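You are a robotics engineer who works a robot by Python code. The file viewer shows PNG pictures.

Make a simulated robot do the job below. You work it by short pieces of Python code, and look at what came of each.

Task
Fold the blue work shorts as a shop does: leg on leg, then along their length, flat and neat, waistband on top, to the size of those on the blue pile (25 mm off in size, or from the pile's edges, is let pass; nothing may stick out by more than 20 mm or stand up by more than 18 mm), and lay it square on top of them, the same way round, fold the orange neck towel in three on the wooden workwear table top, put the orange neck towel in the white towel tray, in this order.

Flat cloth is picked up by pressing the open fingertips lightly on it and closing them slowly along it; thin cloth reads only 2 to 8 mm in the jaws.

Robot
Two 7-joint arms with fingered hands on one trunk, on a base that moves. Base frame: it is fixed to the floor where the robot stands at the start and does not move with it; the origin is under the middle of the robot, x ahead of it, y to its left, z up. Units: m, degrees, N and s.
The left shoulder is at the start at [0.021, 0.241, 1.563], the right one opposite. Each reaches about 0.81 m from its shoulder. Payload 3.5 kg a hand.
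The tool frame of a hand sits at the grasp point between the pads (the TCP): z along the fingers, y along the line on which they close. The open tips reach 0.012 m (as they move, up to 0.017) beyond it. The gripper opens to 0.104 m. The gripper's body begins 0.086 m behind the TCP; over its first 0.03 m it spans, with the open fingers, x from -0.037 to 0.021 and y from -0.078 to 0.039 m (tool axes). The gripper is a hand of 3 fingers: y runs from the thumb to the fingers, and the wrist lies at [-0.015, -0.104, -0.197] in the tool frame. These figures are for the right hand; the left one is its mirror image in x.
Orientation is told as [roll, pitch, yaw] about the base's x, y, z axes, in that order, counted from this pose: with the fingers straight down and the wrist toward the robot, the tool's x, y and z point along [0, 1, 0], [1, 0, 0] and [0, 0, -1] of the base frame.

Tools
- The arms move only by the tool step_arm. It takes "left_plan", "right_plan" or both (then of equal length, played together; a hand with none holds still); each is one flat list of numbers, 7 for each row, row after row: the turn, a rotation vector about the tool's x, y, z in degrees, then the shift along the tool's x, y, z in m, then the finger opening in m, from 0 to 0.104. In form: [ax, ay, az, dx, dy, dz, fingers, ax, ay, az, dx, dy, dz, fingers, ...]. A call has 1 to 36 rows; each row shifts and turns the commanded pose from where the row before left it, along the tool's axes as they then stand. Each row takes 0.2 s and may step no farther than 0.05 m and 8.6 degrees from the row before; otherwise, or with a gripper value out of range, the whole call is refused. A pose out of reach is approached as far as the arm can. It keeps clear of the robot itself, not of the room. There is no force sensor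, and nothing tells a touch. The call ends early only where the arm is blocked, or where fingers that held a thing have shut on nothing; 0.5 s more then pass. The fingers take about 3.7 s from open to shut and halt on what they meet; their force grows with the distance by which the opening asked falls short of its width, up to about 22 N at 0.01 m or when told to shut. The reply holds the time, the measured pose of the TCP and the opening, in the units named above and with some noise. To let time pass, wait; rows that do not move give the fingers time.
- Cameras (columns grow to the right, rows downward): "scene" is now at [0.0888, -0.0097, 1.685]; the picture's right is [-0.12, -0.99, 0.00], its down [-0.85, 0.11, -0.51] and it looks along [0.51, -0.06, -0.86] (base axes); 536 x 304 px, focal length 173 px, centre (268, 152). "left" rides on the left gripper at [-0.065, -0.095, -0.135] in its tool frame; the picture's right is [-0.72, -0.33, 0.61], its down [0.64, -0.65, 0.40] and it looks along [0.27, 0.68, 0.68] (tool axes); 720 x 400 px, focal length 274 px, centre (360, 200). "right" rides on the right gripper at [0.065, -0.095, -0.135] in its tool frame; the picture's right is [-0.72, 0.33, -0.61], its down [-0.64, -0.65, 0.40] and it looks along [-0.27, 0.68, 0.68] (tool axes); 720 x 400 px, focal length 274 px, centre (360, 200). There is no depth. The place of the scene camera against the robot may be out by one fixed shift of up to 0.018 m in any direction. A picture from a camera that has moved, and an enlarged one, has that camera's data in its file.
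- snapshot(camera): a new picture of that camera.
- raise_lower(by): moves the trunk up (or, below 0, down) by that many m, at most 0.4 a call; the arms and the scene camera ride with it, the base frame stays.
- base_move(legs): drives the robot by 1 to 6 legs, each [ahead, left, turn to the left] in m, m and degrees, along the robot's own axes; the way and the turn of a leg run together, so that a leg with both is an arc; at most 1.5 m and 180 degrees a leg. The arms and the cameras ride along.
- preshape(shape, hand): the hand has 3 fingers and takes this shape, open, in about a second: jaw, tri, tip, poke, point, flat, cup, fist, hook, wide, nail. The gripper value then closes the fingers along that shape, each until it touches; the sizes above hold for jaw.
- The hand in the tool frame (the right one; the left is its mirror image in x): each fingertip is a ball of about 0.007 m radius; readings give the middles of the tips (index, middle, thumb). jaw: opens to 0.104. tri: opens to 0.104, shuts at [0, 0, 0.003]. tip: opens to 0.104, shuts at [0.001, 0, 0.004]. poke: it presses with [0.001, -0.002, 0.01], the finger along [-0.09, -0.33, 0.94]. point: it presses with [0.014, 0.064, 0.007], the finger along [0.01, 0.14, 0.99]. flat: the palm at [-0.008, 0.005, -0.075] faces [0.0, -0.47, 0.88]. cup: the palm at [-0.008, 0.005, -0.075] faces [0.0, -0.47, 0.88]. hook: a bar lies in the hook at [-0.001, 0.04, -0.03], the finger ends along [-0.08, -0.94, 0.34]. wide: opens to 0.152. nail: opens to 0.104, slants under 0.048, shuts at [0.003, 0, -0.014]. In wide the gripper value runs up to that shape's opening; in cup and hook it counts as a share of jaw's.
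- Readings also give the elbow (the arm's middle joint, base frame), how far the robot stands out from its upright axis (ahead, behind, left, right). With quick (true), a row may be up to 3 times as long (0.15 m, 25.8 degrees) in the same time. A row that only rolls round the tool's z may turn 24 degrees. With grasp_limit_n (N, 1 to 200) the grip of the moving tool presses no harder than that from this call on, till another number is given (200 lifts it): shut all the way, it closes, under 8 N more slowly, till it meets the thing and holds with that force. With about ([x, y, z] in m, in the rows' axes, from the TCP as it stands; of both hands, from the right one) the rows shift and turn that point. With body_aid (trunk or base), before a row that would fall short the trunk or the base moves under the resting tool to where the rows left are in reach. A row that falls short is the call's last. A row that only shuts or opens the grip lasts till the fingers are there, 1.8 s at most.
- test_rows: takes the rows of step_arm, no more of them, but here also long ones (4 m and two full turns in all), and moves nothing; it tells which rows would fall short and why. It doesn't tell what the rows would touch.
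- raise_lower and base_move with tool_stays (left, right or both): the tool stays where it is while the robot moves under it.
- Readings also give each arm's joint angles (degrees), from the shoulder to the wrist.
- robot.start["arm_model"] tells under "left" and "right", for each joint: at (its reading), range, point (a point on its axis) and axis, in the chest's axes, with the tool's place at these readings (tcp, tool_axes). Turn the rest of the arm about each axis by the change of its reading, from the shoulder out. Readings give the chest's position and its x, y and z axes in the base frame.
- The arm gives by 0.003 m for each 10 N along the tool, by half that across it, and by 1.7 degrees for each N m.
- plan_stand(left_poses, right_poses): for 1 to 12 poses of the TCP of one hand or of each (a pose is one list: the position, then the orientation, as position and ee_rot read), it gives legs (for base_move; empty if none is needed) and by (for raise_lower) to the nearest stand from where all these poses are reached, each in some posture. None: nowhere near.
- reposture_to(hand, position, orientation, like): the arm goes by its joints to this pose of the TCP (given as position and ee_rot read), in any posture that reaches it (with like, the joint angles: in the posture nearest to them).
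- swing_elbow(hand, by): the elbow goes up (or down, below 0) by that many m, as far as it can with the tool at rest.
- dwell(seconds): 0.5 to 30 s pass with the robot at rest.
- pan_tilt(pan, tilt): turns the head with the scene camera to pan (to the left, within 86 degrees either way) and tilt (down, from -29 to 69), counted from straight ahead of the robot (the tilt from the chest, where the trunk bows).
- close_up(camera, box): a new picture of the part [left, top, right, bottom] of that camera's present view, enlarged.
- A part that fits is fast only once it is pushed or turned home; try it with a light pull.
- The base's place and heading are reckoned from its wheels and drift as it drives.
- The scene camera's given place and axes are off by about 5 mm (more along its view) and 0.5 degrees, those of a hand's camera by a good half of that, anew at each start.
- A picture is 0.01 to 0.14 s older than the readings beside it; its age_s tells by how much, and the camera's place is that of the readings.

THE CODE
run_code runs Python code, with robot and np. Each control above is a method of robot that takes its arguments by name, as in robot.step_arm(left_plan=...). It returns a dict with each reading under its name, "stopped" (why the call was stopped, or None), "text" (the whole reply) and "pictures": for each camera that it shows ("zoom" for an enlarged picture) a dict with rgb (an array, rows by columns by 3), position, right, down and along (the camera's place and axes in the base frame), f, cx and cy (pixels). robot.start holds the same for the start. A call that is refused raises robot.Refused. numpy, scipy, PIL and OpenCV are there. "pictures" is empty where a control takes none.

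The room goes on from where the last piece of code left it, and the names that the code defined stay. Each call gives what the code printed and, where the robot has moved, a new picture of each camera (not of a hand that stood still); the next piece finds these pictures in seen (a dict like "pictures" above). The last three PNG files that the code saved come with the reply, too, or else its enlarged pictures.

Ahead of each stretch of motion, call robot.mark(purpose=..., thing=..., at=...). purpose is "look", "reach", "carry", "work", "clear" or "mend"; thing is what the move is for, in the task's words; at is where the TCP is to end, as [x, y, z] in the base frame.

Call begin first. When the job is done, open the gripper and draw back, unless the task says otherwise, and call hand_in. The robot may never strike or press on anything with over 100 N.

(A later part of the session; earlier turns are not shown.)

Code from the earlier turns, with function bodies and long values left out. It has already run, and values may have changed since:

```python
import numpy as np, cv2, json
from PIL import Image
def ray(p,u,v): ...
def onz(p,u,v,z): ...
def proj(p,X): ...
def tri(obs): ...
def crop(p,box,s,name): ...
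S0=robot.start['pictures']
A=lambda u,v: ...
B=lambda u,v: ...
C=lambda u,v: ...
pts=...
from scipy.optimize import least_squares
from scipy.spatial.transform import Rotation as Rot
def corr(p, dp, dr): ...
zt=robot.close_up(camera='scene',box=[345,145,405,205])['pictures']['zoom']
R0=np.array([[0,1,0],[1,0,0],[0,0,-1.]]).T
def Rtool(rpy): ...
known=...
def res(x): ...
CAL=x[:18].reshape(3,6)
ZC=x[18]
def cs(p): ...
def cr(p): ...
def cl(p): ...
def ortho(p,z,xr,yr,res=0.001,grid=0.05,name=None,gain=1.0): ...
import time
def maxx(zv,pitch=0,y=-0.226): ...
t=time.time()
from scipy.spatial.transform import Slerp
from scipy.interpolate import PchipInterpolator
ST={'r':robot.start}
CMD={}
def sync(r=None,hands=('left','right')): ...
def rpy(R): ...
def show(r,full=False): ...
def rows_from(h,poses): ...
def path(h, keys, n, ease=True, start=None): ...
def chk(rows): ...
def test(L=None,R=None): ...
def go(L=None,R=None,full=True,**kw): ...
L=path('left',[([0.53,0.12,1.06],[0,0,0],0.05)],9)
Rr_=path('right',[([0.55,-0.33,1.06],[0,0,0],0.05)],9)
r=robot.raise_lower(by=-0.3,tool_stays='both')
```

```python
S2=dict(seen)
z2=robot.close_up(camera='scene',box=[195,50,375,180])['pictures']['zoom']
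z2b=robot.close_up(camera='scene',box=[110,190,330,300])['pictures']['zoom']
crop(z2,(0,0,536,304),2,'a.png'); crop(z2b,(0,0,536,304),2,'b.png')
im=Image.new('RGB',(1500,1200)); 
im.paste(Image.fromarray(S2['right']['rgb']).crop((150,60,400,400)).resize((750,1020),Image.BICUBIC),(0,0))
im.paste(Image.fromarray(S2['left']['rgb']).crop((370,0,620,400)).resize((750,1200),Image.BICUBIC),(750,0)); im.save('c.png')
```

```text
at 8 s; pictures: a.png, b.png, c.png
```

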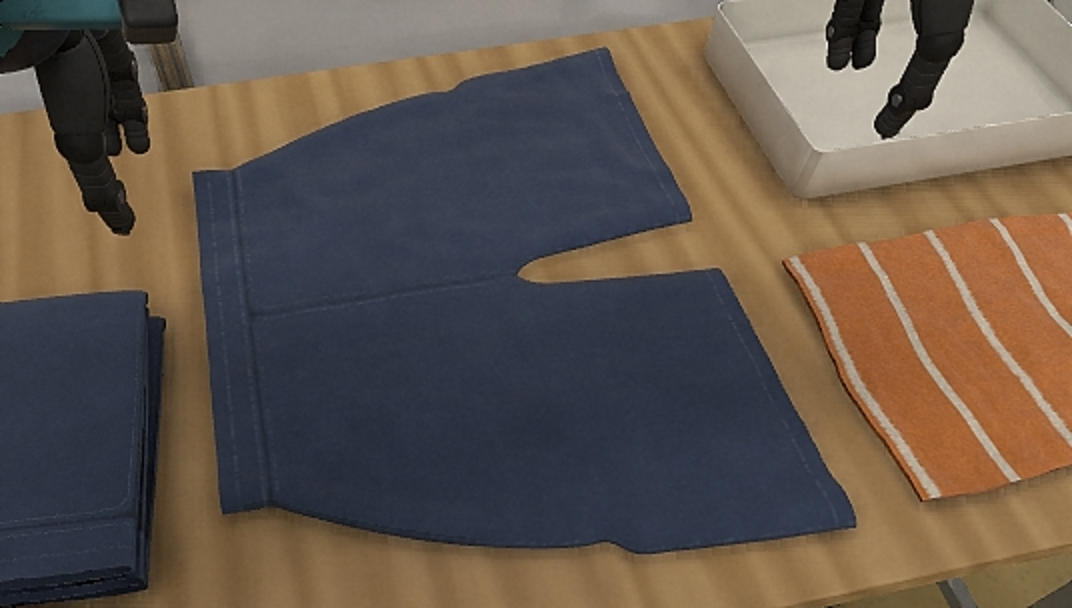

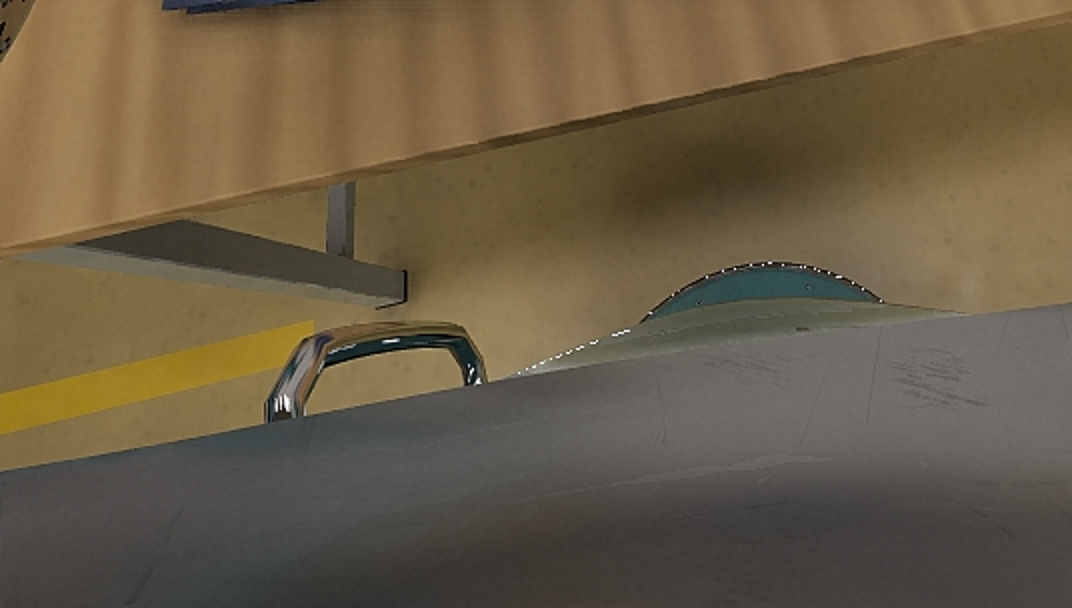

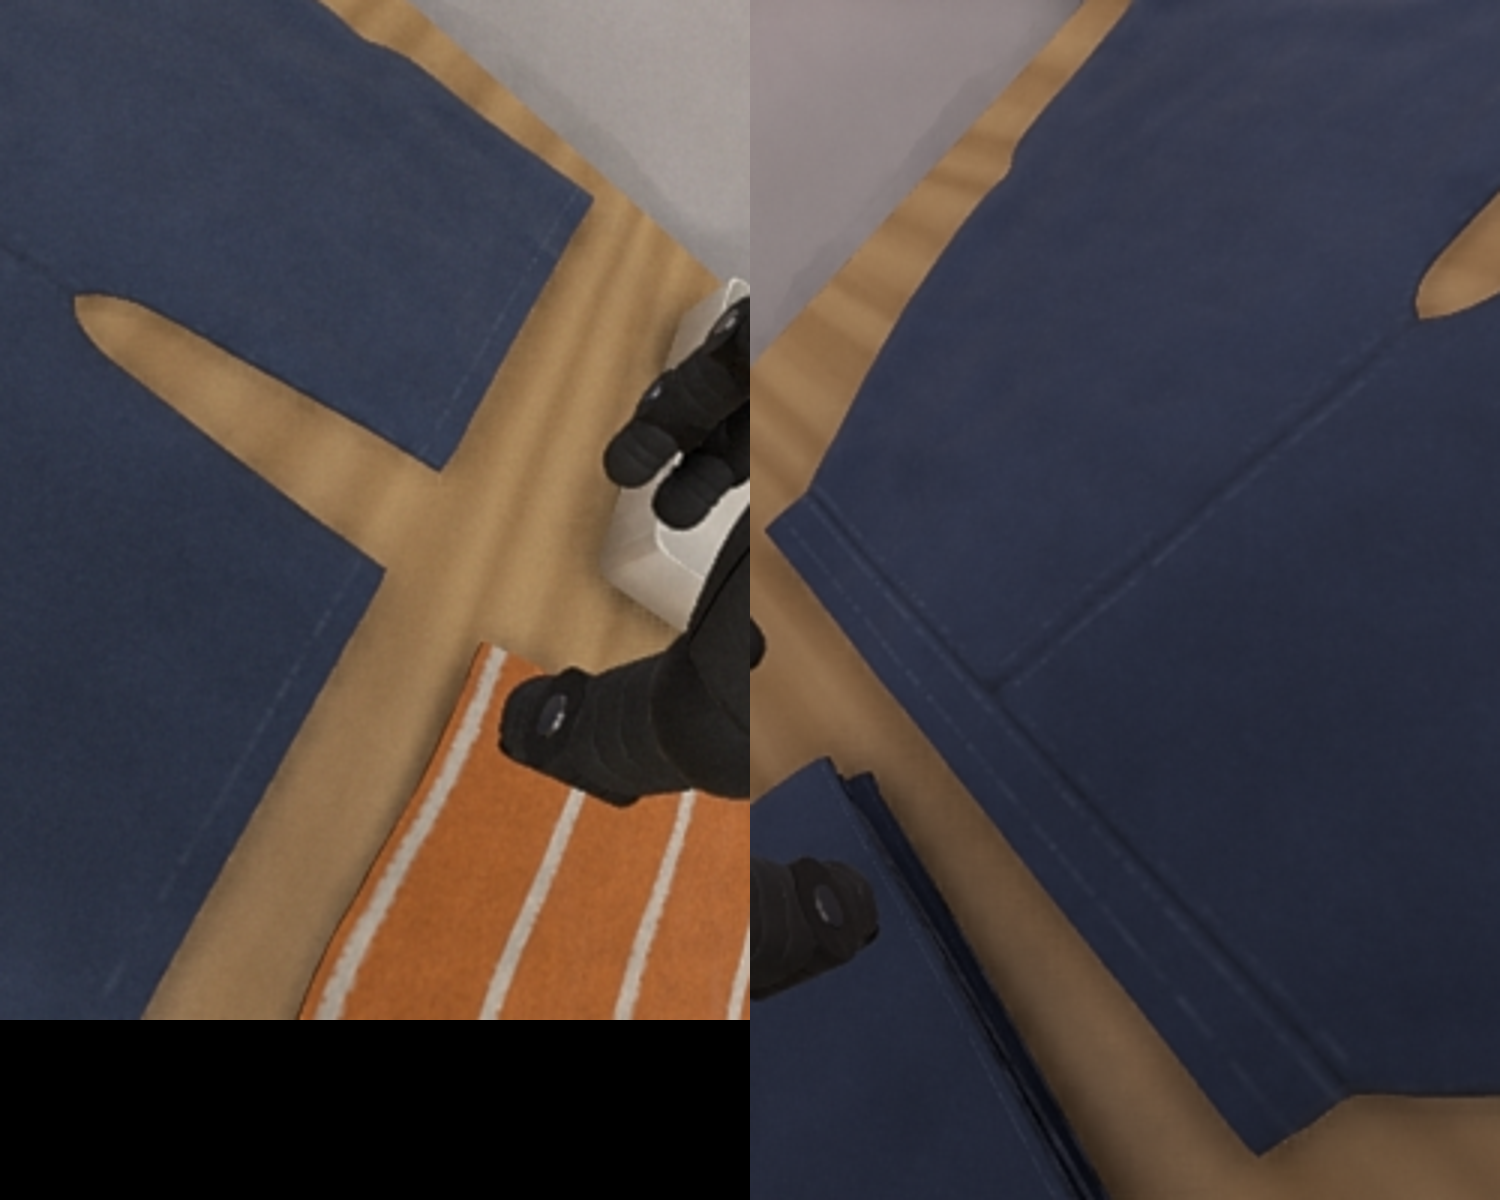

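```python
print({a:b for a,b in S2['scene'].items() if a!='rgb'})
A2=lambda u,v:(0,z2,u/2,v/2)
B2=lambda u,v:(1,S2['right'],150+u/3,60+v/3)
C2=lambda u,v:(2,S2['left'],370+(u-750)/3,v/3)
OBS={n:[(j,)+o for j,o in enumerate(v) if o] for n,v in pts.items()}
OBS['nearhem_out']+=[A2(857,527)]
OBS['nearhem_in']+=[A2(721,268),B2(386,569)]
OBS['farhem_in']+=[A2(692,220),B2(441,473)]
OBS['farhem_out']+=[A2(608,47),B2(594,197)]
OBS['crotch']+=[A2(516,274),B2(75,296),C2(1418,319)]
OBS['towel_farleft']+=[A2(782,262),B2(483,642)]
OBS['towel_nearleft']+=[A2(921,501)]
OBS['waist_near']+=[A2(222,514),C2(1258,1157)]
OBS['waist_far']=[(0,)+A(262,177),A2(192,171),C2(765,528)]
OBS['seam_top']=[(0,)+A(320,317),A2(249,317),C2(992,690)]
OBS['pile_farright']=[(0,)+A(230,300),A2(147,290),C2(829,757)]
OBS['pile_farright_low']=[(0,)+A(244,319),A2(166,317),C2(872,772)]
OBS['tray_nl_top']=[(0,)+A(808,167),A2(815,151)]
free=['pile_farright','pile_farright_low','tray_nl_top']
r=ST['r']
def tipsW(r,h): return np.array(r[h+'_position'])+np.array(r[h+'_fingertips'])@Rtool(r[h+'_ee_rot']).T
tl,tr=tipsW(r,'left'),tipsW(r,'right')
print(proj(cs(z2),tl)*2,proj(cs(z2),tr)*2)
known2=known+[(0,z2,tl[0],138/2,141/2,1.5),(0,z2,tl[1],114/2,145/2,1.5),(0,z2,tr[0],837/2,58/2,1.5),(0,z2,tr[1],862/2,58/2,1.5)]
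names=list(OBS)
def res(x):
    c=x[:18].reshape(3,6); zc=x[18]; X=x[19:].reshape(-1,3); out=[]
    for n,Xi in zip(names,X):
        for j,p,u,v in OBS[n]: out+=list((proj(corr(p,c[j,:3],c[j,3:]),Xi)-[u,v])/0.6)
        if n not in free: out.append((Xi[2]-zc)/0.002)
    for j,p,Xk,u,v,s in known2: out+=list((proj(corr(p,c[j,:3],c[j,3:]),Xk)-[u,v])/s)
    out+=list(c[0,:3]/0.011)+list(c[0,3:]/np.radians(.4))
    for j in (1,2): out+=list(c[j,:3]/0.0025)+list(c[j,3:]/np.radians(.25))
    return np.array(out)
x0=np.r_[CAL.ravel(),ZC,np.concatenate([onz(*OBS[n][0][1:],0.81) for n in names])]
sol=least_squares(res,x0,x_scale=0.01); x=sol.x
cov=np.linalg.inv(sol.jac.T@sol.jac)
CAL=x[:18].reshape(3,6); ZC=x[18]; print(CAL[:,:3].round(4),np.degrees(CAL[:,3:]).round(2),x[18],np.sqrt(cov[18,18]),sol.cost,len(sol.fun)-len(x))
W=dict(zip(names,x[19:].reshape(-1,3)))
for n in names: print(n,W[n].round(4))
for uv in [(760,300),(800,300),(640,325),(400,322),(480,370),(270,410),(770,263)]:
    d=ray(cs(z2b),uv[0]/2,uv[1]/2); print(uv,d.round(3),[onz(cs(z2b),uv[0]/2,uv[1]/2,zz).round(3)[:2] for zz in (1.2,1.1,0.9,0.6,0.25)])
```

```text
{'position': array([ 0.1277, -0.0097,  1.3844]), 'right': array([-0.1247, -0.9922,  0.    ]), 'down': array([-0.8534,  0.1073, -0.51  ]), 'along': array([ 0.5061, -0.0636, -0.8601]), 'f': 172.9, 'cx': 268.0, 'cy': 152.0, 'age_s': 0.102}
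[[139.66945084 137.23127061]
 [109.68354811 139.35270623]
 [121.00907301 212.28566542]] [[839.27371517  59.5107992 ]
 [864.28002379  56.91329258]
 [889.81687566 120.25443688]]
[[ 0.0093  0.0082  0.0141]
 [-0.0005  0.0015 -0.0011]
 [-0.0016 -0.0008  0.001 ]] [[-0.3   0.    0.41]
 [-0.04  0.02  0.27]
 [-0.39 -0.25  0.08]] 0.806796225780425 0.0015136409340019263 37.16888456905994 92
nearhem_out [ 0.3668 -0.3607  0.8078]
nearhem_in [ 0.6469 -0.3366  0.8068]
farhem_in [ 0.7154 -0.3304  0.8053]
farhem_out [ 1.     -0.3075  0.81  ]
crotch [ 0.6679 -0.1454  0.8038]
towel_farleft [ 0.6486 -0.3999  0.8057]
waist_near [0.4437 0.1264 0.8075]
towel_nearleft [ 0.3826 -0.4211  0.8064]
waist_far [0.8485 0.1612 0.8083]
seam_top [0.6468 0.1033 0.8063]
pile_farright [0.6521 0.1847 0.8456]
pile_farright_low [0.647  0.1777 0.8158]
tray_nl_top [ 0.7413 -0.4482  0.8521]
(760, 300) [ 0.057  0.007 -0.998] [array([ 0.136, -0.018]), array([ 0.142, -0.017]), array([ 0.153, -0.016]), array([ 0.171, -0.014]), array([ 0.191, -0.012])]
(800, 300) [ 0.051 -0.035 -0.998] [array([ 0.135, -0.025]), array([ 0.141, -0.028]), array([ 0.151, -0.035]), array([ 0.166, -0.046]), array([ 0.184, -0.058])]
(640, 325) [ 0.05   0.132 -0.99 ] [array([0.135, 0.004]), array([0.14 , 0.017]), array([0.15 , 0.044]), array([0.165, 0.084]), array([0.183, 0.131])]
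(400, 322) [ 0.08   0.356 -0.931] [array([0.141, 0.045]), array([0.15 , 0.084]), array([0.167, 0.16 ]), array([0.193, 0.275]), array([0.223, 0.409])]
(480, 370) [ 0.03   0.285 -0.958] [array([0.132, 0.031]), array([0.135, 0.061]), array([0.141, 0.12 ]), array([0.151, 0.21 ]), array([0.162, 0.314])]
(270, 410) [ 0.021  0.451 -0.892] [array([0.131, 0.066]), array([0.133, 0.116]), array([0.138, 0.217]), array([0.145, 0.369]), array([0.154, 0.546])]
(770, 263) [ 0.091 -0.009 -0.996] [array([ 0.142, -0.02 ]), array([ 0.151, -0.021]), array([ 0.169, -0.023]), array([ 0.197, -0.026]), array([ 0.228, -0.029])]
at 8 s; pictures: none, as the robot has not moved
```

```python
for zv in (1.35,1.0,0.81,0.65):
    for xx in (0.75,0.82,0.9,0.97,1.04):
        a=robot.plan_stand(left_poses=[[xx,0.13,zv,0,0,0]],right_poses=[[xx,-0.33,zv,0,0,0]]); print(zv,xx,a['legs'],a['by'])
```

```text
1.35 0.75 [[0.15, -0.075, 0.0]] 0.2
1.35 0.82 [[0.15, -0.075, 0.0]] 0.2
1.35 0.9 None None
1.35 0.97 None None
1.35 1.04 None None
1.0 0.75 [[0.15, 0.0, 0.0]] 0.0
1.0 0.82 [[0.225, -0.075, 0.0]] -0.1
1.0 0.9 [[0.225, -0.075, 0.0]] -0.1
1.0 0.97 None None
1.0 1.04 None None
0.81 0.75 [[0.15, 0.0, 0.0]] -0.1
0.81 0.82 [[0.225, -0.075, 0.0]] -0.1
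0.81 0.9 [[0.225, -0.075, 0.0]] -0.1
0.81 0.97 None None
0.81 1.04 None None
0.65 0.75 [[0.225, -0.075, 0.0]] -0.1
0.65 0.82 [[0.225, -0.075, 0.0]] -0.1
0.65 0.9 None None
0.65 0.97 None None
0.65 1.04 None None
at 8 s; pictures: scene
```

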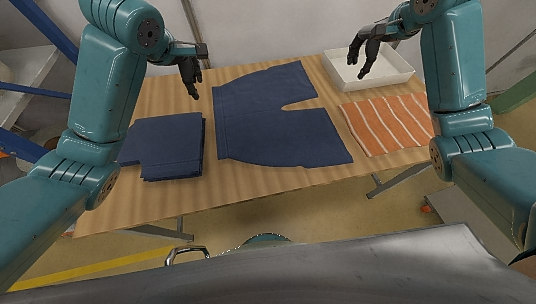

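```python
def leg_to(x,y,th):
    bx,by,bh=ST['r']['robot x, y, heading']; d=np.radians(th-bh)
    v=np.array([x-bx,y-by]); a=-(np.radians(bh)+d/2)
    v=np.array([[np.cos(a),-np.sin(a)],[np.sin(a),np.cos(a)]])@v/np.sinc(d/2/np.pi)
    return [float(v[0]),float(v[1]),float(th-bh)]
robot.mark(purpose='reach',thing='blue work shorts',at=[0.966,-0.288,0.815])
r=robot.raise_lower(by=-0.1); show(r)
lg=leg_to(0.19,-0.125,15); print(lg)
r=robot.base_move(legs=[lg]); show(r); sync(r)
```

```text
t 9.4 stopped None
  left [0.5291, 0.1198, 0.9612] [-0.1, 0.0, -0.1] open 0.0494 elbow [0.295, 0.269, 0.95] q [50.4, 8.0, -27.6, 114.6, 9.9, -114.1, 31.4]
  right [0.5496, -0.3299, 0.9612] [-0.1, -0.2, 0.0] open 0.0494 elbow [0.242, -0.421, 0.981] q [45.1, 37.8, -9.5, 109.8, 37.2, -98.5, 19.4]
  base [-0.001, 0.0034, -0.1] out [0.62, 0.24, 0.33, 0.5] chest [0.0584, 0.0001, 1.1635] [0.9866, 0.0, -0.1634] travel [-0.257, 0.497]
[0.1732401076633524, -0.15252235293287023, 15.1]
t 11.3 stopped None
  left [0.6714, 0.1228, 0.9596] [0.0, 0.2, 14.9] open 0.0494 elbow [0.406, 0.207, 0.95] q [50.4, 8.1, -27.7, 114.5, 9.9, -114.0, 31.5]
  right [0.807, -0.3066, 0.9597] [-0.1, -0.1, 14.9] open 0.0494 elbow [0.533, -0.474, 0.98] q [45.1, 37.7, -9.5, 109.7, 37.2, -98.5, 19.4]
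  base [0.1926, -0.1309, 14.9] out [0.62, 0.24, 0.33, 0.49] chest [0.2474, -0.114, 1.1634] [0.9533, 0.2535, -0.1644] travel [-0.257, 0.497]
at 11 s; pictures: scene, right, left
```

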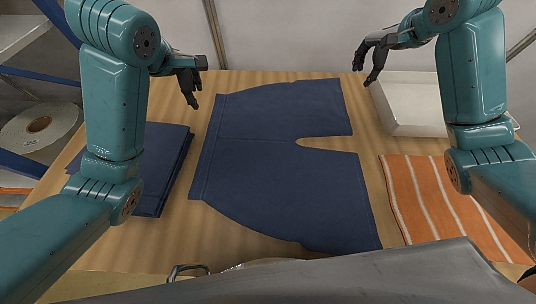

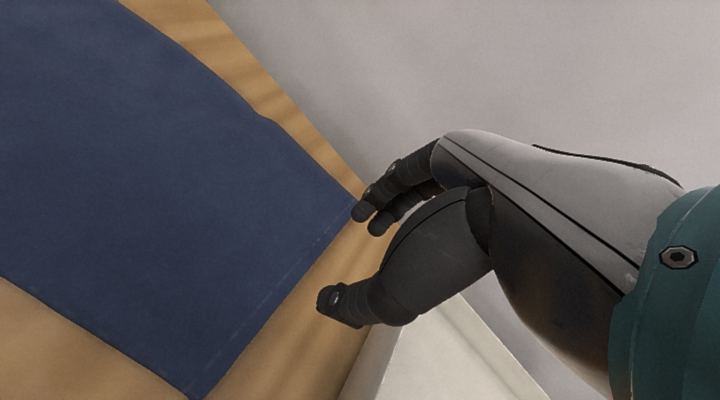

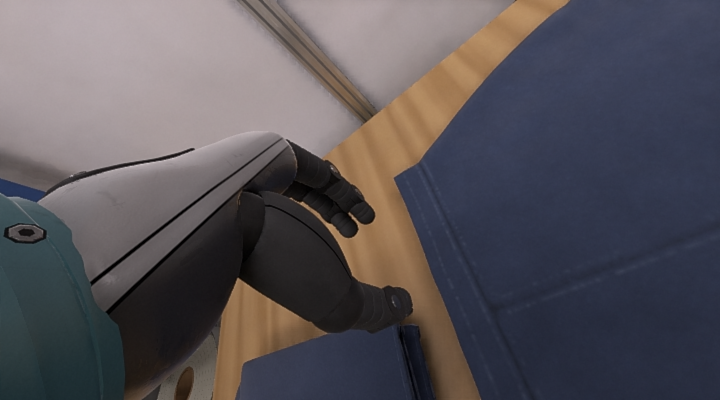

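```python
S3=dict(seen)
z3=robot.close_up(camera='scene',box=[170,65,400,260])['pictures']['zoom']
def marks(im,xr,yr,res,P,col=(255,0,0)):
    for p in P: cv2.drawMarker(im,(int(round((yr[1]-p[1])/res)),int(round((xr[1]-p[0])/res))),col,cv2.MARKER_CROSS,10,1)
    return im
xr,yr=(0.3,1.05),(-0.45,0.3)
im=ortho(cs(z3),ZC,xr,yr,0.00075,0.05,None,1.4); Image.fromarray(marks(im,xr,yr,0.00075,W.values())).save('a.png')
xr,yr=(0.62,1.05),(-0.42,-0.05)
a=marks(ortho(cr(S3['right']),ZC,xr,yr,0.0005,0.05,None,1.4),xr,yr,0.0005,W.values())
xr,yr=(0.55,0.98),(-0.05,0.3)
b=marks(ortho(cl(S3['left']),ZC,xr,yr,0.0005,0.05,None,1.4),xr,yr,0.0005,W.values())
n=min(len(a),len(b)); Image.fromarray(np.hstack([b[:n],a[:n]])).save('b.png')
L=path('left',[([0.818,0.138,0.85],[0,0,4.4],0.036)],7)
Rr_=path('right',[([0.966,-0.288,0.85],[0,0,4.4],0.036)],7)
L+=path('left',[([0.818,0.138,0.812],None,None)],3,start=L[-1]);Rr_+=path('right',[([0.966,-0.288,0.812],None,None)],3,start=Rr_[-1])
test(L,Rr_)
```

```text
L (10, np.float64(1.96), np.float64(0.0343))
R (10, np.float64(1.96), np.float64(0.0362))
every row is in reach
left fingertips at the last pose, as now bent (base frame): [[0.85, 0.134, 0.808], [0.849, 0.151, 0.808], [0.785, 0.135, 0.809]]
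right fingertips at the last pose, as now bent (base frame): [[0.997, -0.279, 0.808], [0.999, -0.296, 0.808], [0.933, -0.29, 0.809]]
at 11 s; pictures: scene, a.png, b.png
```

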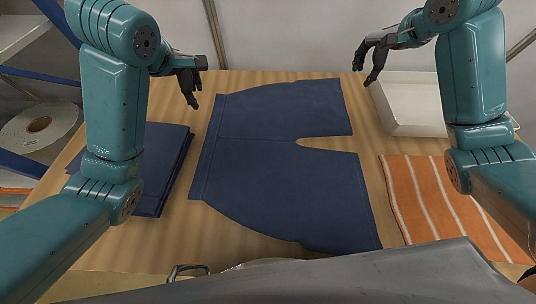

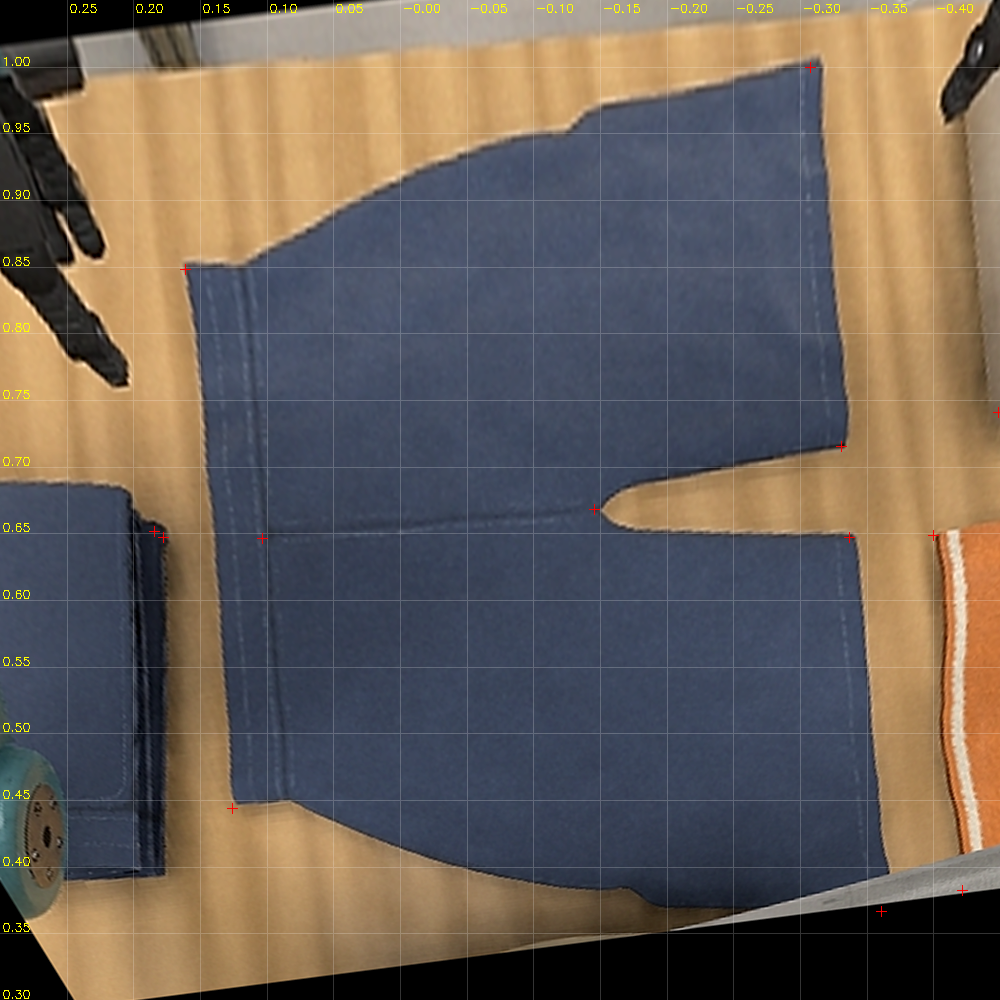

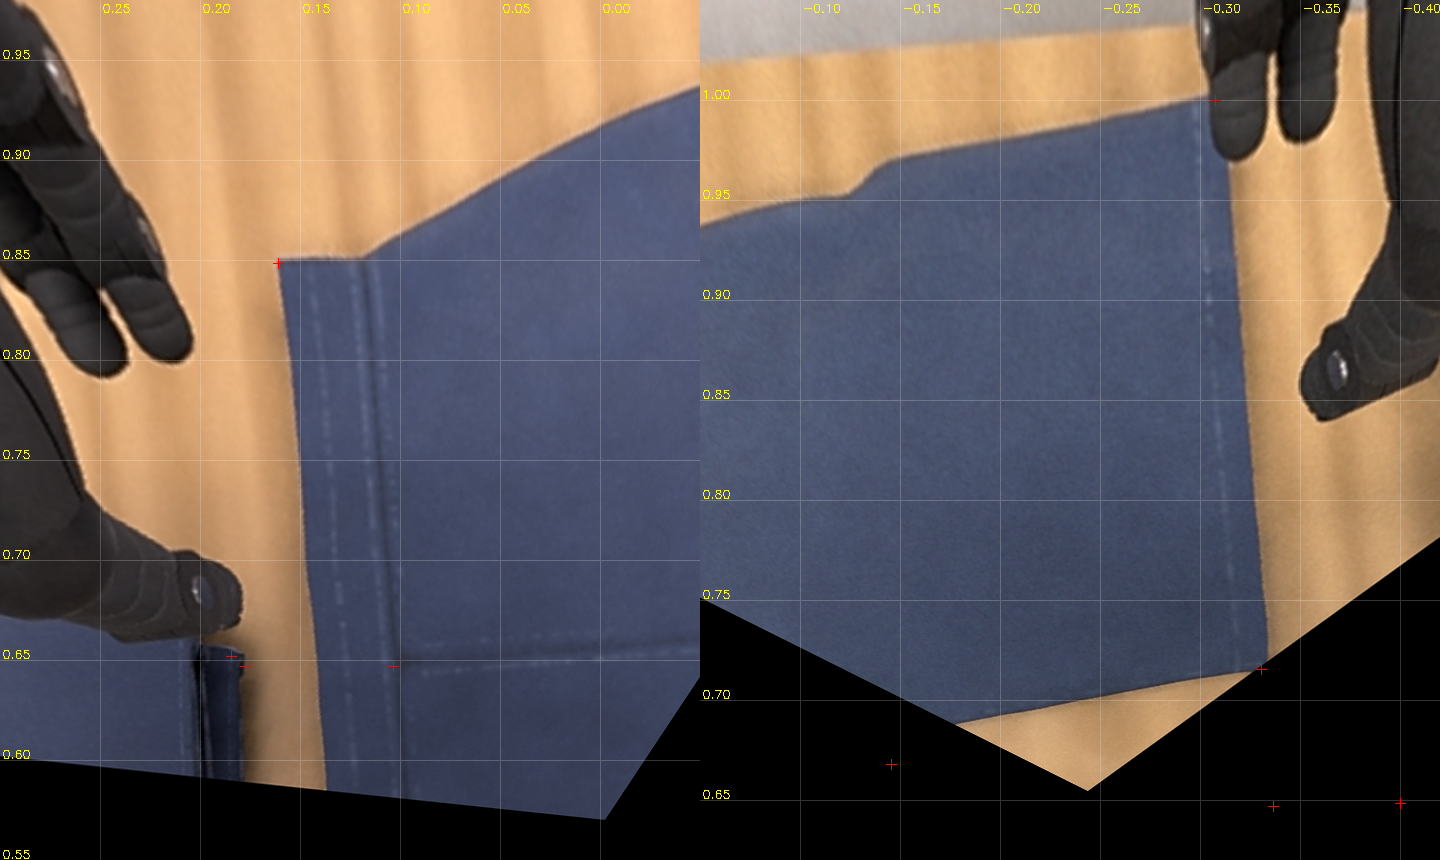

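```python
GL=np.array([0.8195,0.137]);GR=np.array([0.967,-0.2915])
L=path('left',[([0.80,0.136,0.875],[0,0,6],0.036),([*GL,0.826],[0,0,4.4],0.036)],8)
Rr_=path('right',[([0.947,-0.293,0.875],[0,0,6],0.036),([*GR,0.826],[0,0,4.4],0.036)],8)
r=go(L,Rr_)
def both(name='a.png',s=2,box=(180,100,540,380)):
    ims=[Image.fromarray(robot.snapshot(camera=c)['pictures'][c]['rgb']).crop(box) for c in ('left','right')]
    im=Image.new('RGB',(ims[0].width*2,ims[0].height)); im.paste(ims[0],(0,0)); im.paste(ims[1],(ims[0].width,0))
    im=im.resize((im.width*s,im.height*s),Image.BICUBIC); im=im.point(lambda v:min(255,int(255*(v/255)**0.7))); im.save(name)
both()
```

```text
t 13.5 stopped None
  left [0.8197, 0.1365, 0.8261] [-0.2, 0.1, 4.5] open 0.0362 elbow [0.443, 0.205, 0.992] q [61.6, 6.9, -40.2, 61.3, 22.1, -66.6, 22.1]
     tips [[-0.0063, 0.0245, 0.004], [0.0107, 0.0251, 0.0047], [0.0001, -0.0262, 0.0023]] cmd [0.8195 0.137  0.826 ]
  right [0.9666, -0.2915, 0.8263] [-0.2, 0.1, 4.4] open 0.0338 elbow [0.591, -0.373, 1.012] q [62.9, 20.9, -20.5, 47.9, 21.5, -61.3, 12.2]
     tips [[0.0059, 0.0239, 0.0043], [-0.0115, 0.0255, 0.0037], [0.0005, -0.0248, 0.0029]] cmd [ 0.967  -0.2915  0.826 ]
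  base [0.1931, -0.1312, 14.9] out [0.77, 0.24, 0.33, 0.41] chest [0.2474, -0.1142, 1.1636] [0.9533, 0.2538, -0.1639] travel [-0.257, 0.497]
at 14 s; pictures: scene, right, left, a.png
```

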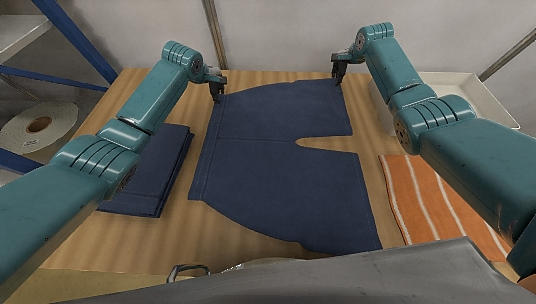

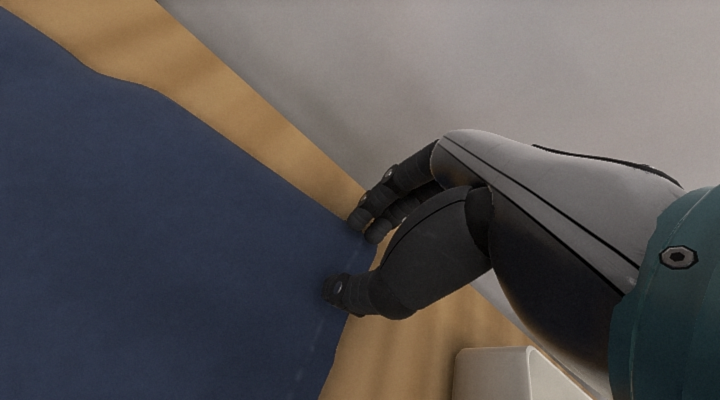

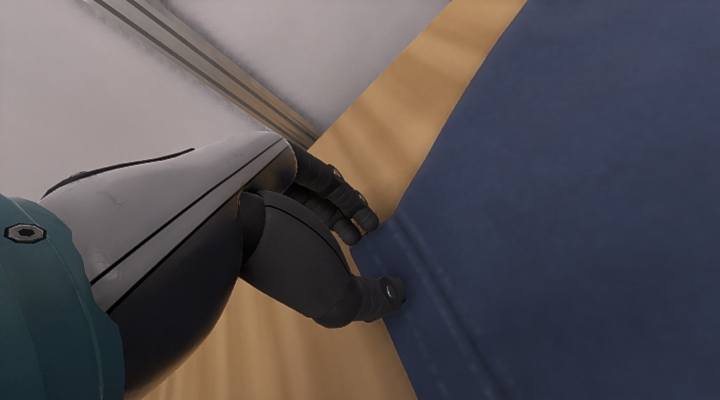

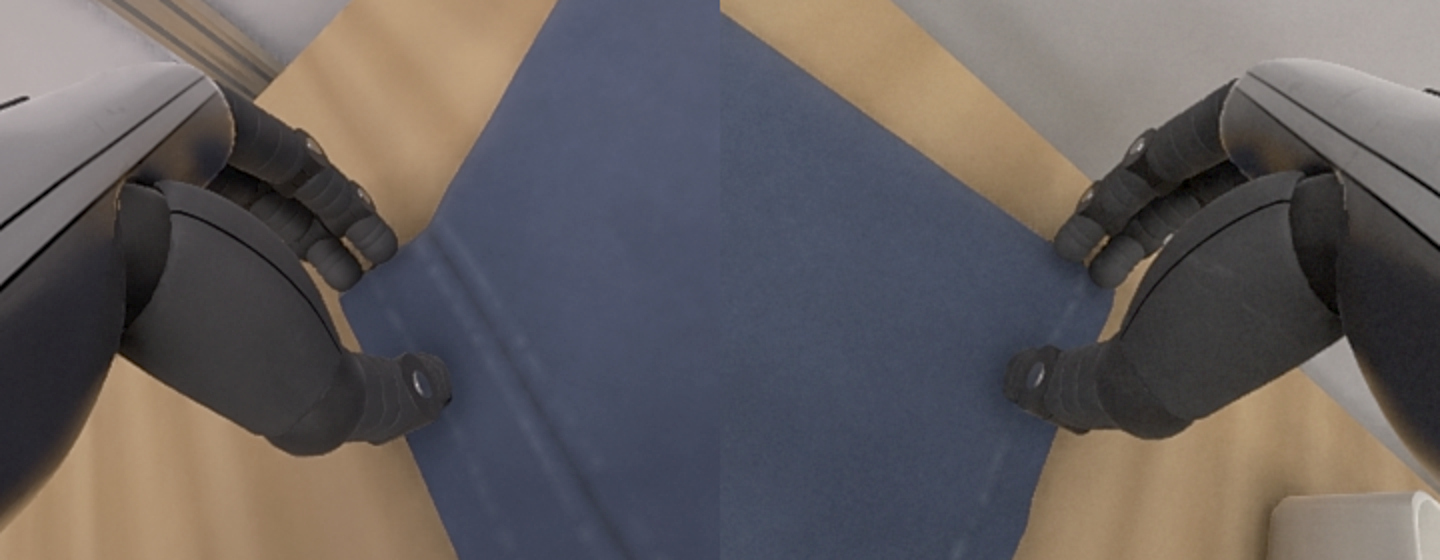

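```python
L=path('left',[([*GL,0.8135],None,None)],3)
Rr_=path('right',[([*GR,0.8135],None,None)],3)
r=go(L,Rr_); both()
```

```text
t 14.4 stopped None
  left [0.8198, 0.1368, 0.814] [-0.2, 0.1, 4.5] open 0.0362 elbow [0.442, 0.203, 0.989] q [60.9, 6.5, -40.4, 59.6, 21.7, -64.6, 21.9]
     tips [[-0.0063, 0.0245, 0.004], [0.0107, 0.0251, 0.0047], [0.0001, -0.0262, 0.0023]] cmd [0.8195 0.137  0.8135]
  right [0.967, -0.2915, 0.8141] [-0.1, 0.1, 4.4] open 0.0338 elbow [0.59, -0.371, 1.011] q [62.7, 20.4, -20.6, 45.7, 21.4, -59.0, 11.8]
     tips [[0.0059, 0.0239, 0.0043], [-0.0115, 0.0255, 0.0037], [-0.0004, -0.0265, 0.0025]] cmd [ 0.967  -0.2915  0.8135]
  base [0.1931, -0.1312, 14.9] out [0.77, 0.24, 0.33, 0.41] chest [0.2473, -0.1142, 1.1636] [0.9533, 0.2538, -0.1638] travel [-0.257, 0.497]
at 14 s; pictures: scene, right, left, a.png
```

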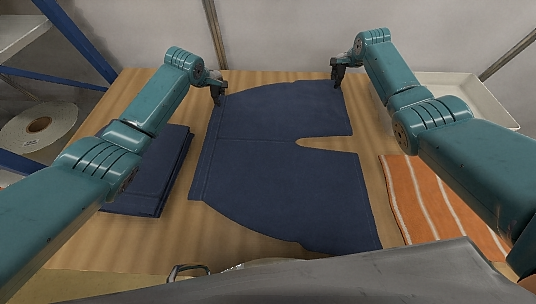

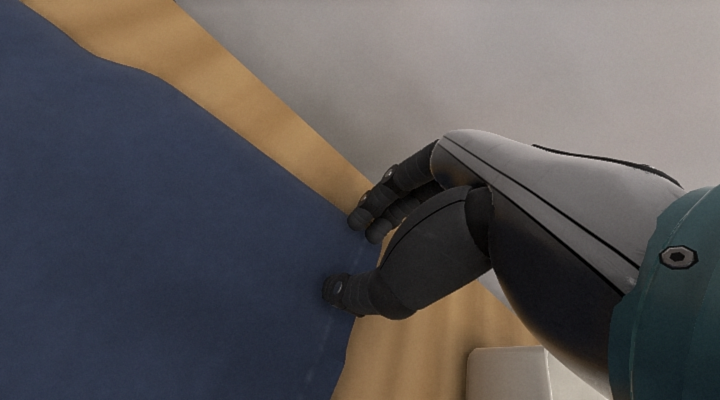

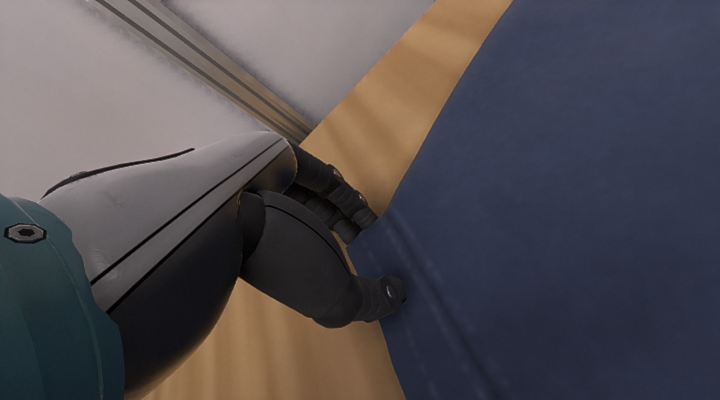

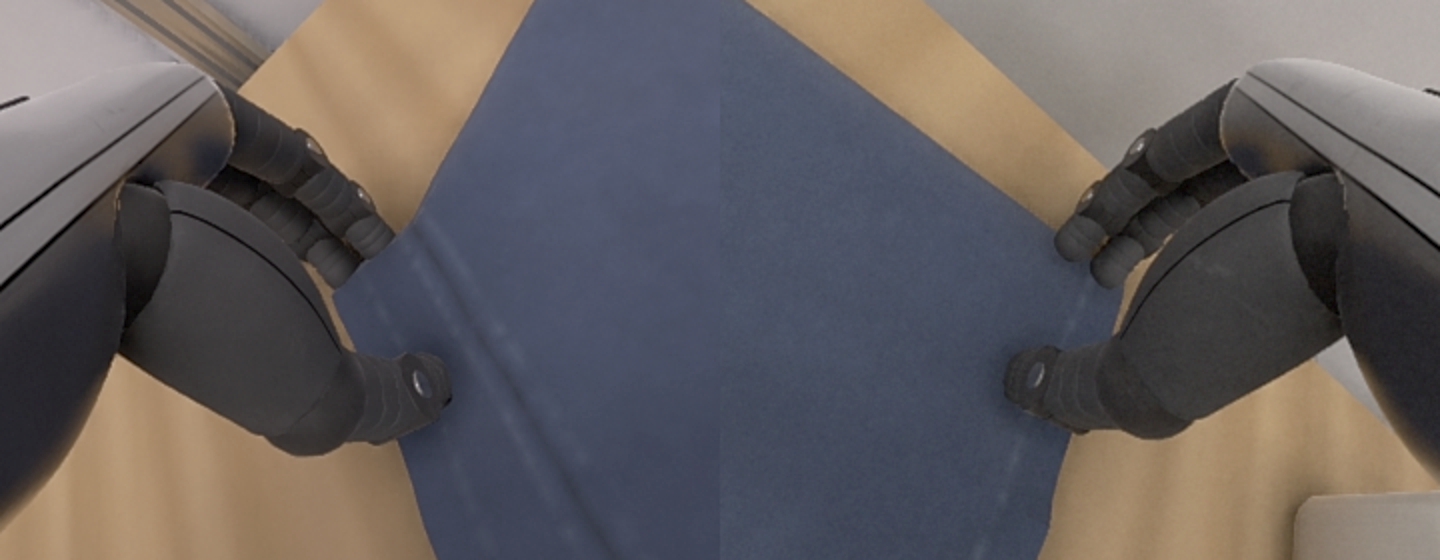

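```python
L=path('left',[([*GL,0.8105],None,None)],1)
Rr_=path('right',[([*GR,0.8105],None,None)],1)
r=go(L,Rr_); both(s=3,box=(250,150,470,350))
```

```text
t 15.1 stopped None
  left [0.8199, 0.1366, 0.8136] [-0.2, 0.0, 4.5] open 0.0356 elbow [0.442, 0.202, 0.99] q [60.9, 6.4, -40.4, 59.3, 21.7, -64.3, 21.8]
     tips [[-0.0063, 0.0245, 0.004], [0.0107, 0.0251, 0.0047], [0.0001, -0.0262, 0.0023]] cmd [0.8195 0.137  0.8105]
  right [0.9672, -0.2915, 0.8135] [-0.1, 0.0, 4.3] open 0.0338 elbow [0.591, -0.37, 1.011] q [62.8, 20.2, -20.6, 45.1, 21.4, -58.6, 11.6]
     tips [[0.0059, 0.0239, 0.0043], [-0.0115, 0.0255, 0.0037], [-0.0004, -0.0265, 0.0025]] cmd [ 0.967  -0.2915  0.8105]
  base [0.1931, -0.1312, 14.9] out [0.77, 0.24, 0.33, 0.41] chest [0.2466, -0.1142, 1.1637] [0.9534, 0.2538, -0.1631] travel [-0.257, 0.497]
at 15 s; pictures: scene, a.png
```

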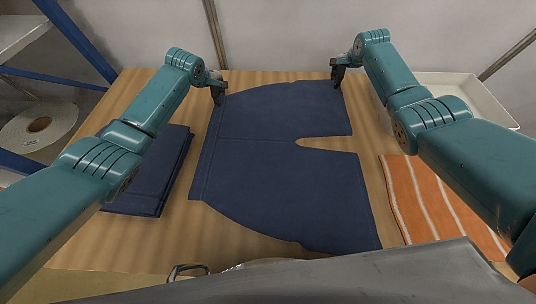

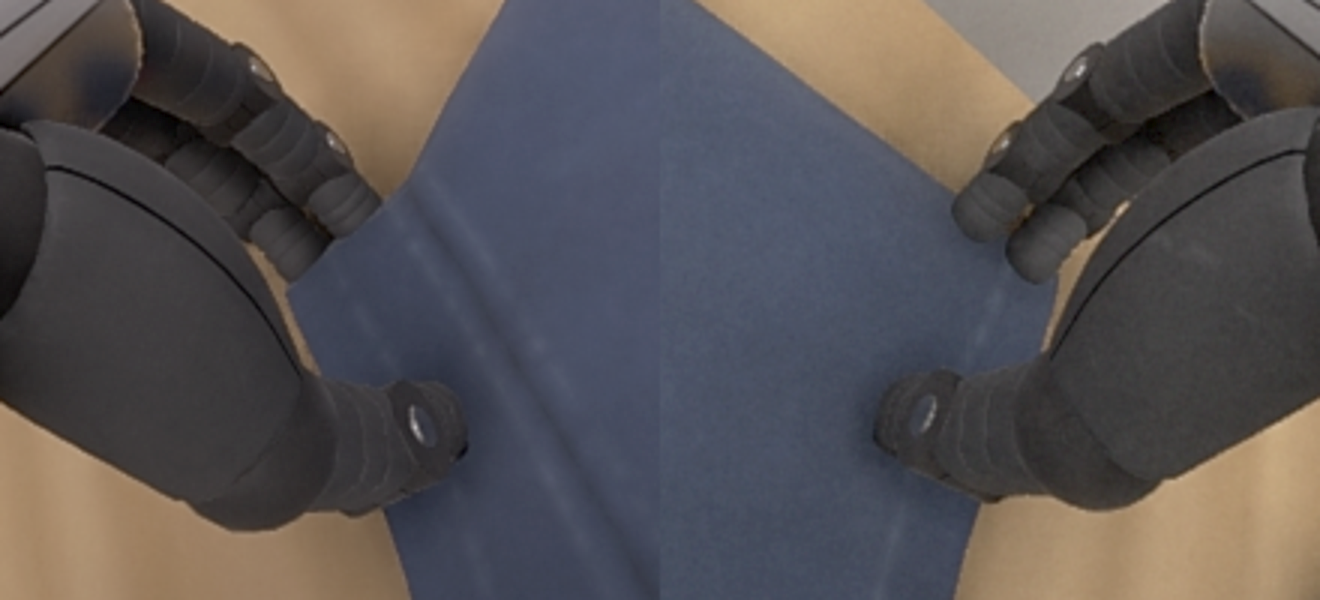

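```python
def closing(h,z,steps,hold='thumb',frac=1.0):
    P,R,o0=CMD[h]; out=[]; sg={'thumb':-1,'fingers':1,'mid':0}[hold]
    for o in steps:
        Q=P+sg*frac*R[:,1]*(o0-max(o,0.004))/2; Q=Q.copy(); Q[2]=z
        out.append((Q,R,o))
    return out
steps=[0.031,0.026,0.021,0.016,0.011,0.006,0,0,0]
r=go(closing('left',0.8122,steps),closing('right',0.8122,steps)); both(s=3,box=(250,150,470,350))
```

```text
t 17.5 stopped None
  left [0.8036, 0.135, 0.8137] [-0.2, 0.0, 4.5] open 0.0116 elbow [0.429, 0.211, 0.977] q [57.9, 8.7, -40.4, 66.7, 20.9, -67.4, 23.7]
     tips [[-0.0062, 0.0132, 0.0041], [0.0113, 0.011, 0.0017], [-0.003, -0.0001, -0.0023]] cmd [0.8035 0.1358 0.8122]
  right [0.9507, -0.2926, 0.8134] [-0.1, 0.0, 4.4] open 0.0 elbow [0.577, -0.384, 0.993] q [58.0, 22.3, -20.0, 54.7, 21.1, -62.7, 14.3]
     tips [[0.0059, 0.0031, 0.0038], [-0.0119, 0.0008, 0.0035], [-0.0024, -0.0028, 0.0023]] cmd [ 0.951  -0.2927  0.8122]
  base [0.1931, -0.1312, 14.9] out [0.74, 0.24, 0.34, 0.41] chest [0.247, -0.1143, 1.1636] [0.9533, 0.2538, -0.1636] travel [-0.257, 0.497]
at 18 s; pictures: scene, right, left, a.png
```

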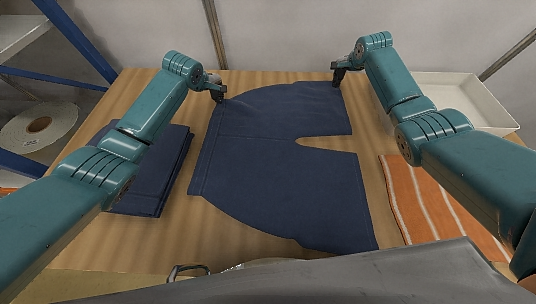

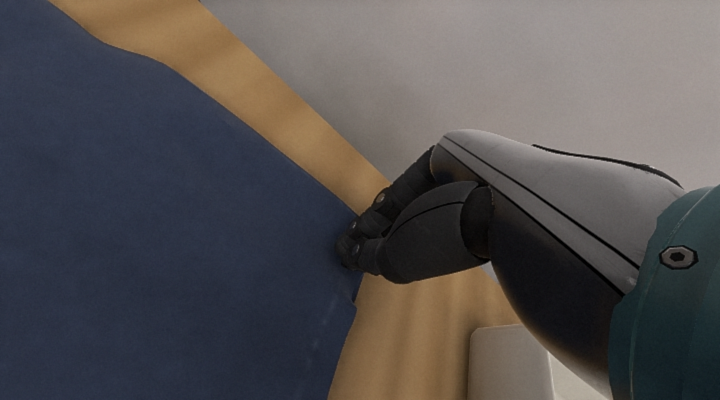

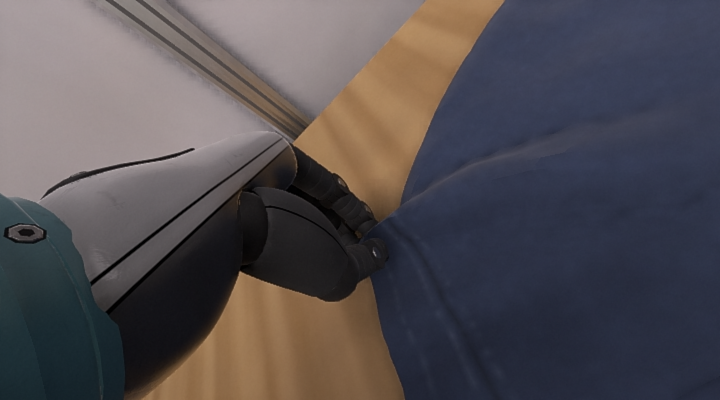

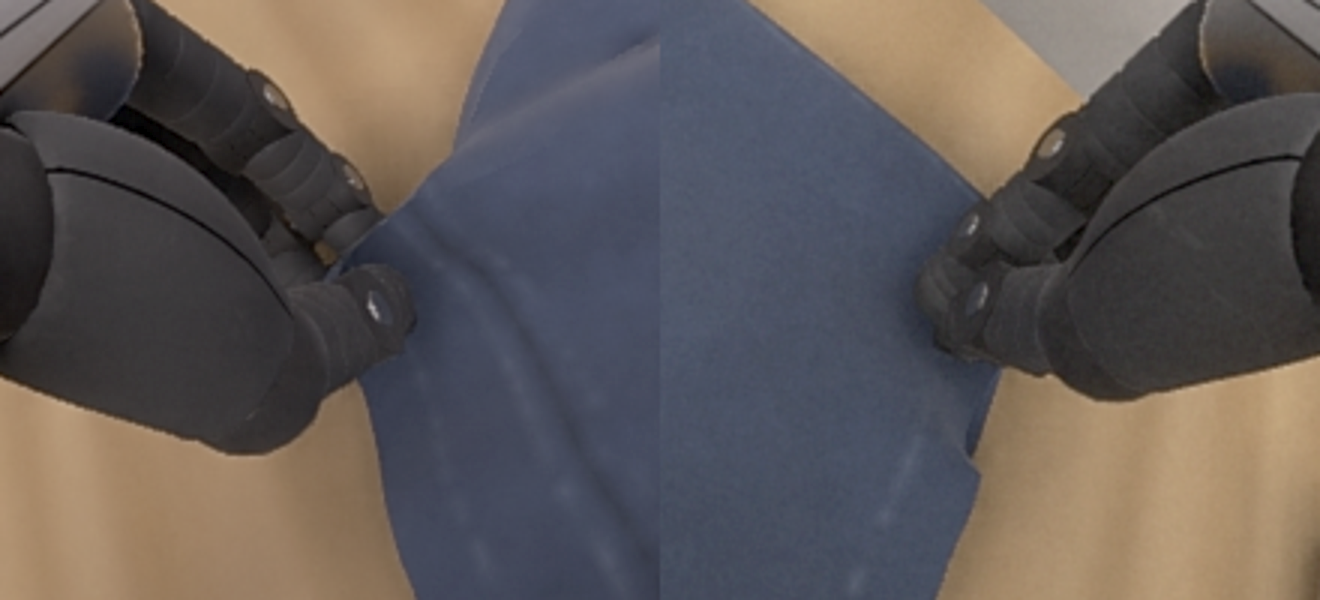

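```python
def smap(box,xr,yr,res=0.00075,z=None,name='a.png',P=(),gain=1.5):
    p=robot.close_up(camera='scene',box=box)['pictures']['zoom']
    im=ortho(cs(p),z or ZC,xr,yr,res,0.05,None,gain); Image.fromarray(marks(im,xr,yr,res,P)).save(name); return p
def hmap(h,xr,yr,res=0.0003,z=None,name='b.png',gain=1.5,grid=0.02,P=()):
    p=robot.snapshot(camera=h)['pictures'][h]; p=cl(p) if h=='left' else cr(p)
    im=ortho(p,z or ZC,xr,yr,res,grid,None,gain); Image.fromarray(marks(im,xr,yr,res,list(P)+list(tipsW(ST['r'],h)))).save(name); return p
smap([170,65,400,260],(0.3,1.05),(-0.45,0.3),P=W.values())
hmap('right',(0.82,1.05),(-0.38,-0.1))
p=robot.close_up(camera='scene',box=[300,60,370,110])['pictures']['zoom']; crop(p,(0,0,536,304),2,'c.png')
```

```text
at 18 s; pictures: a.png, b.png, c.png
```

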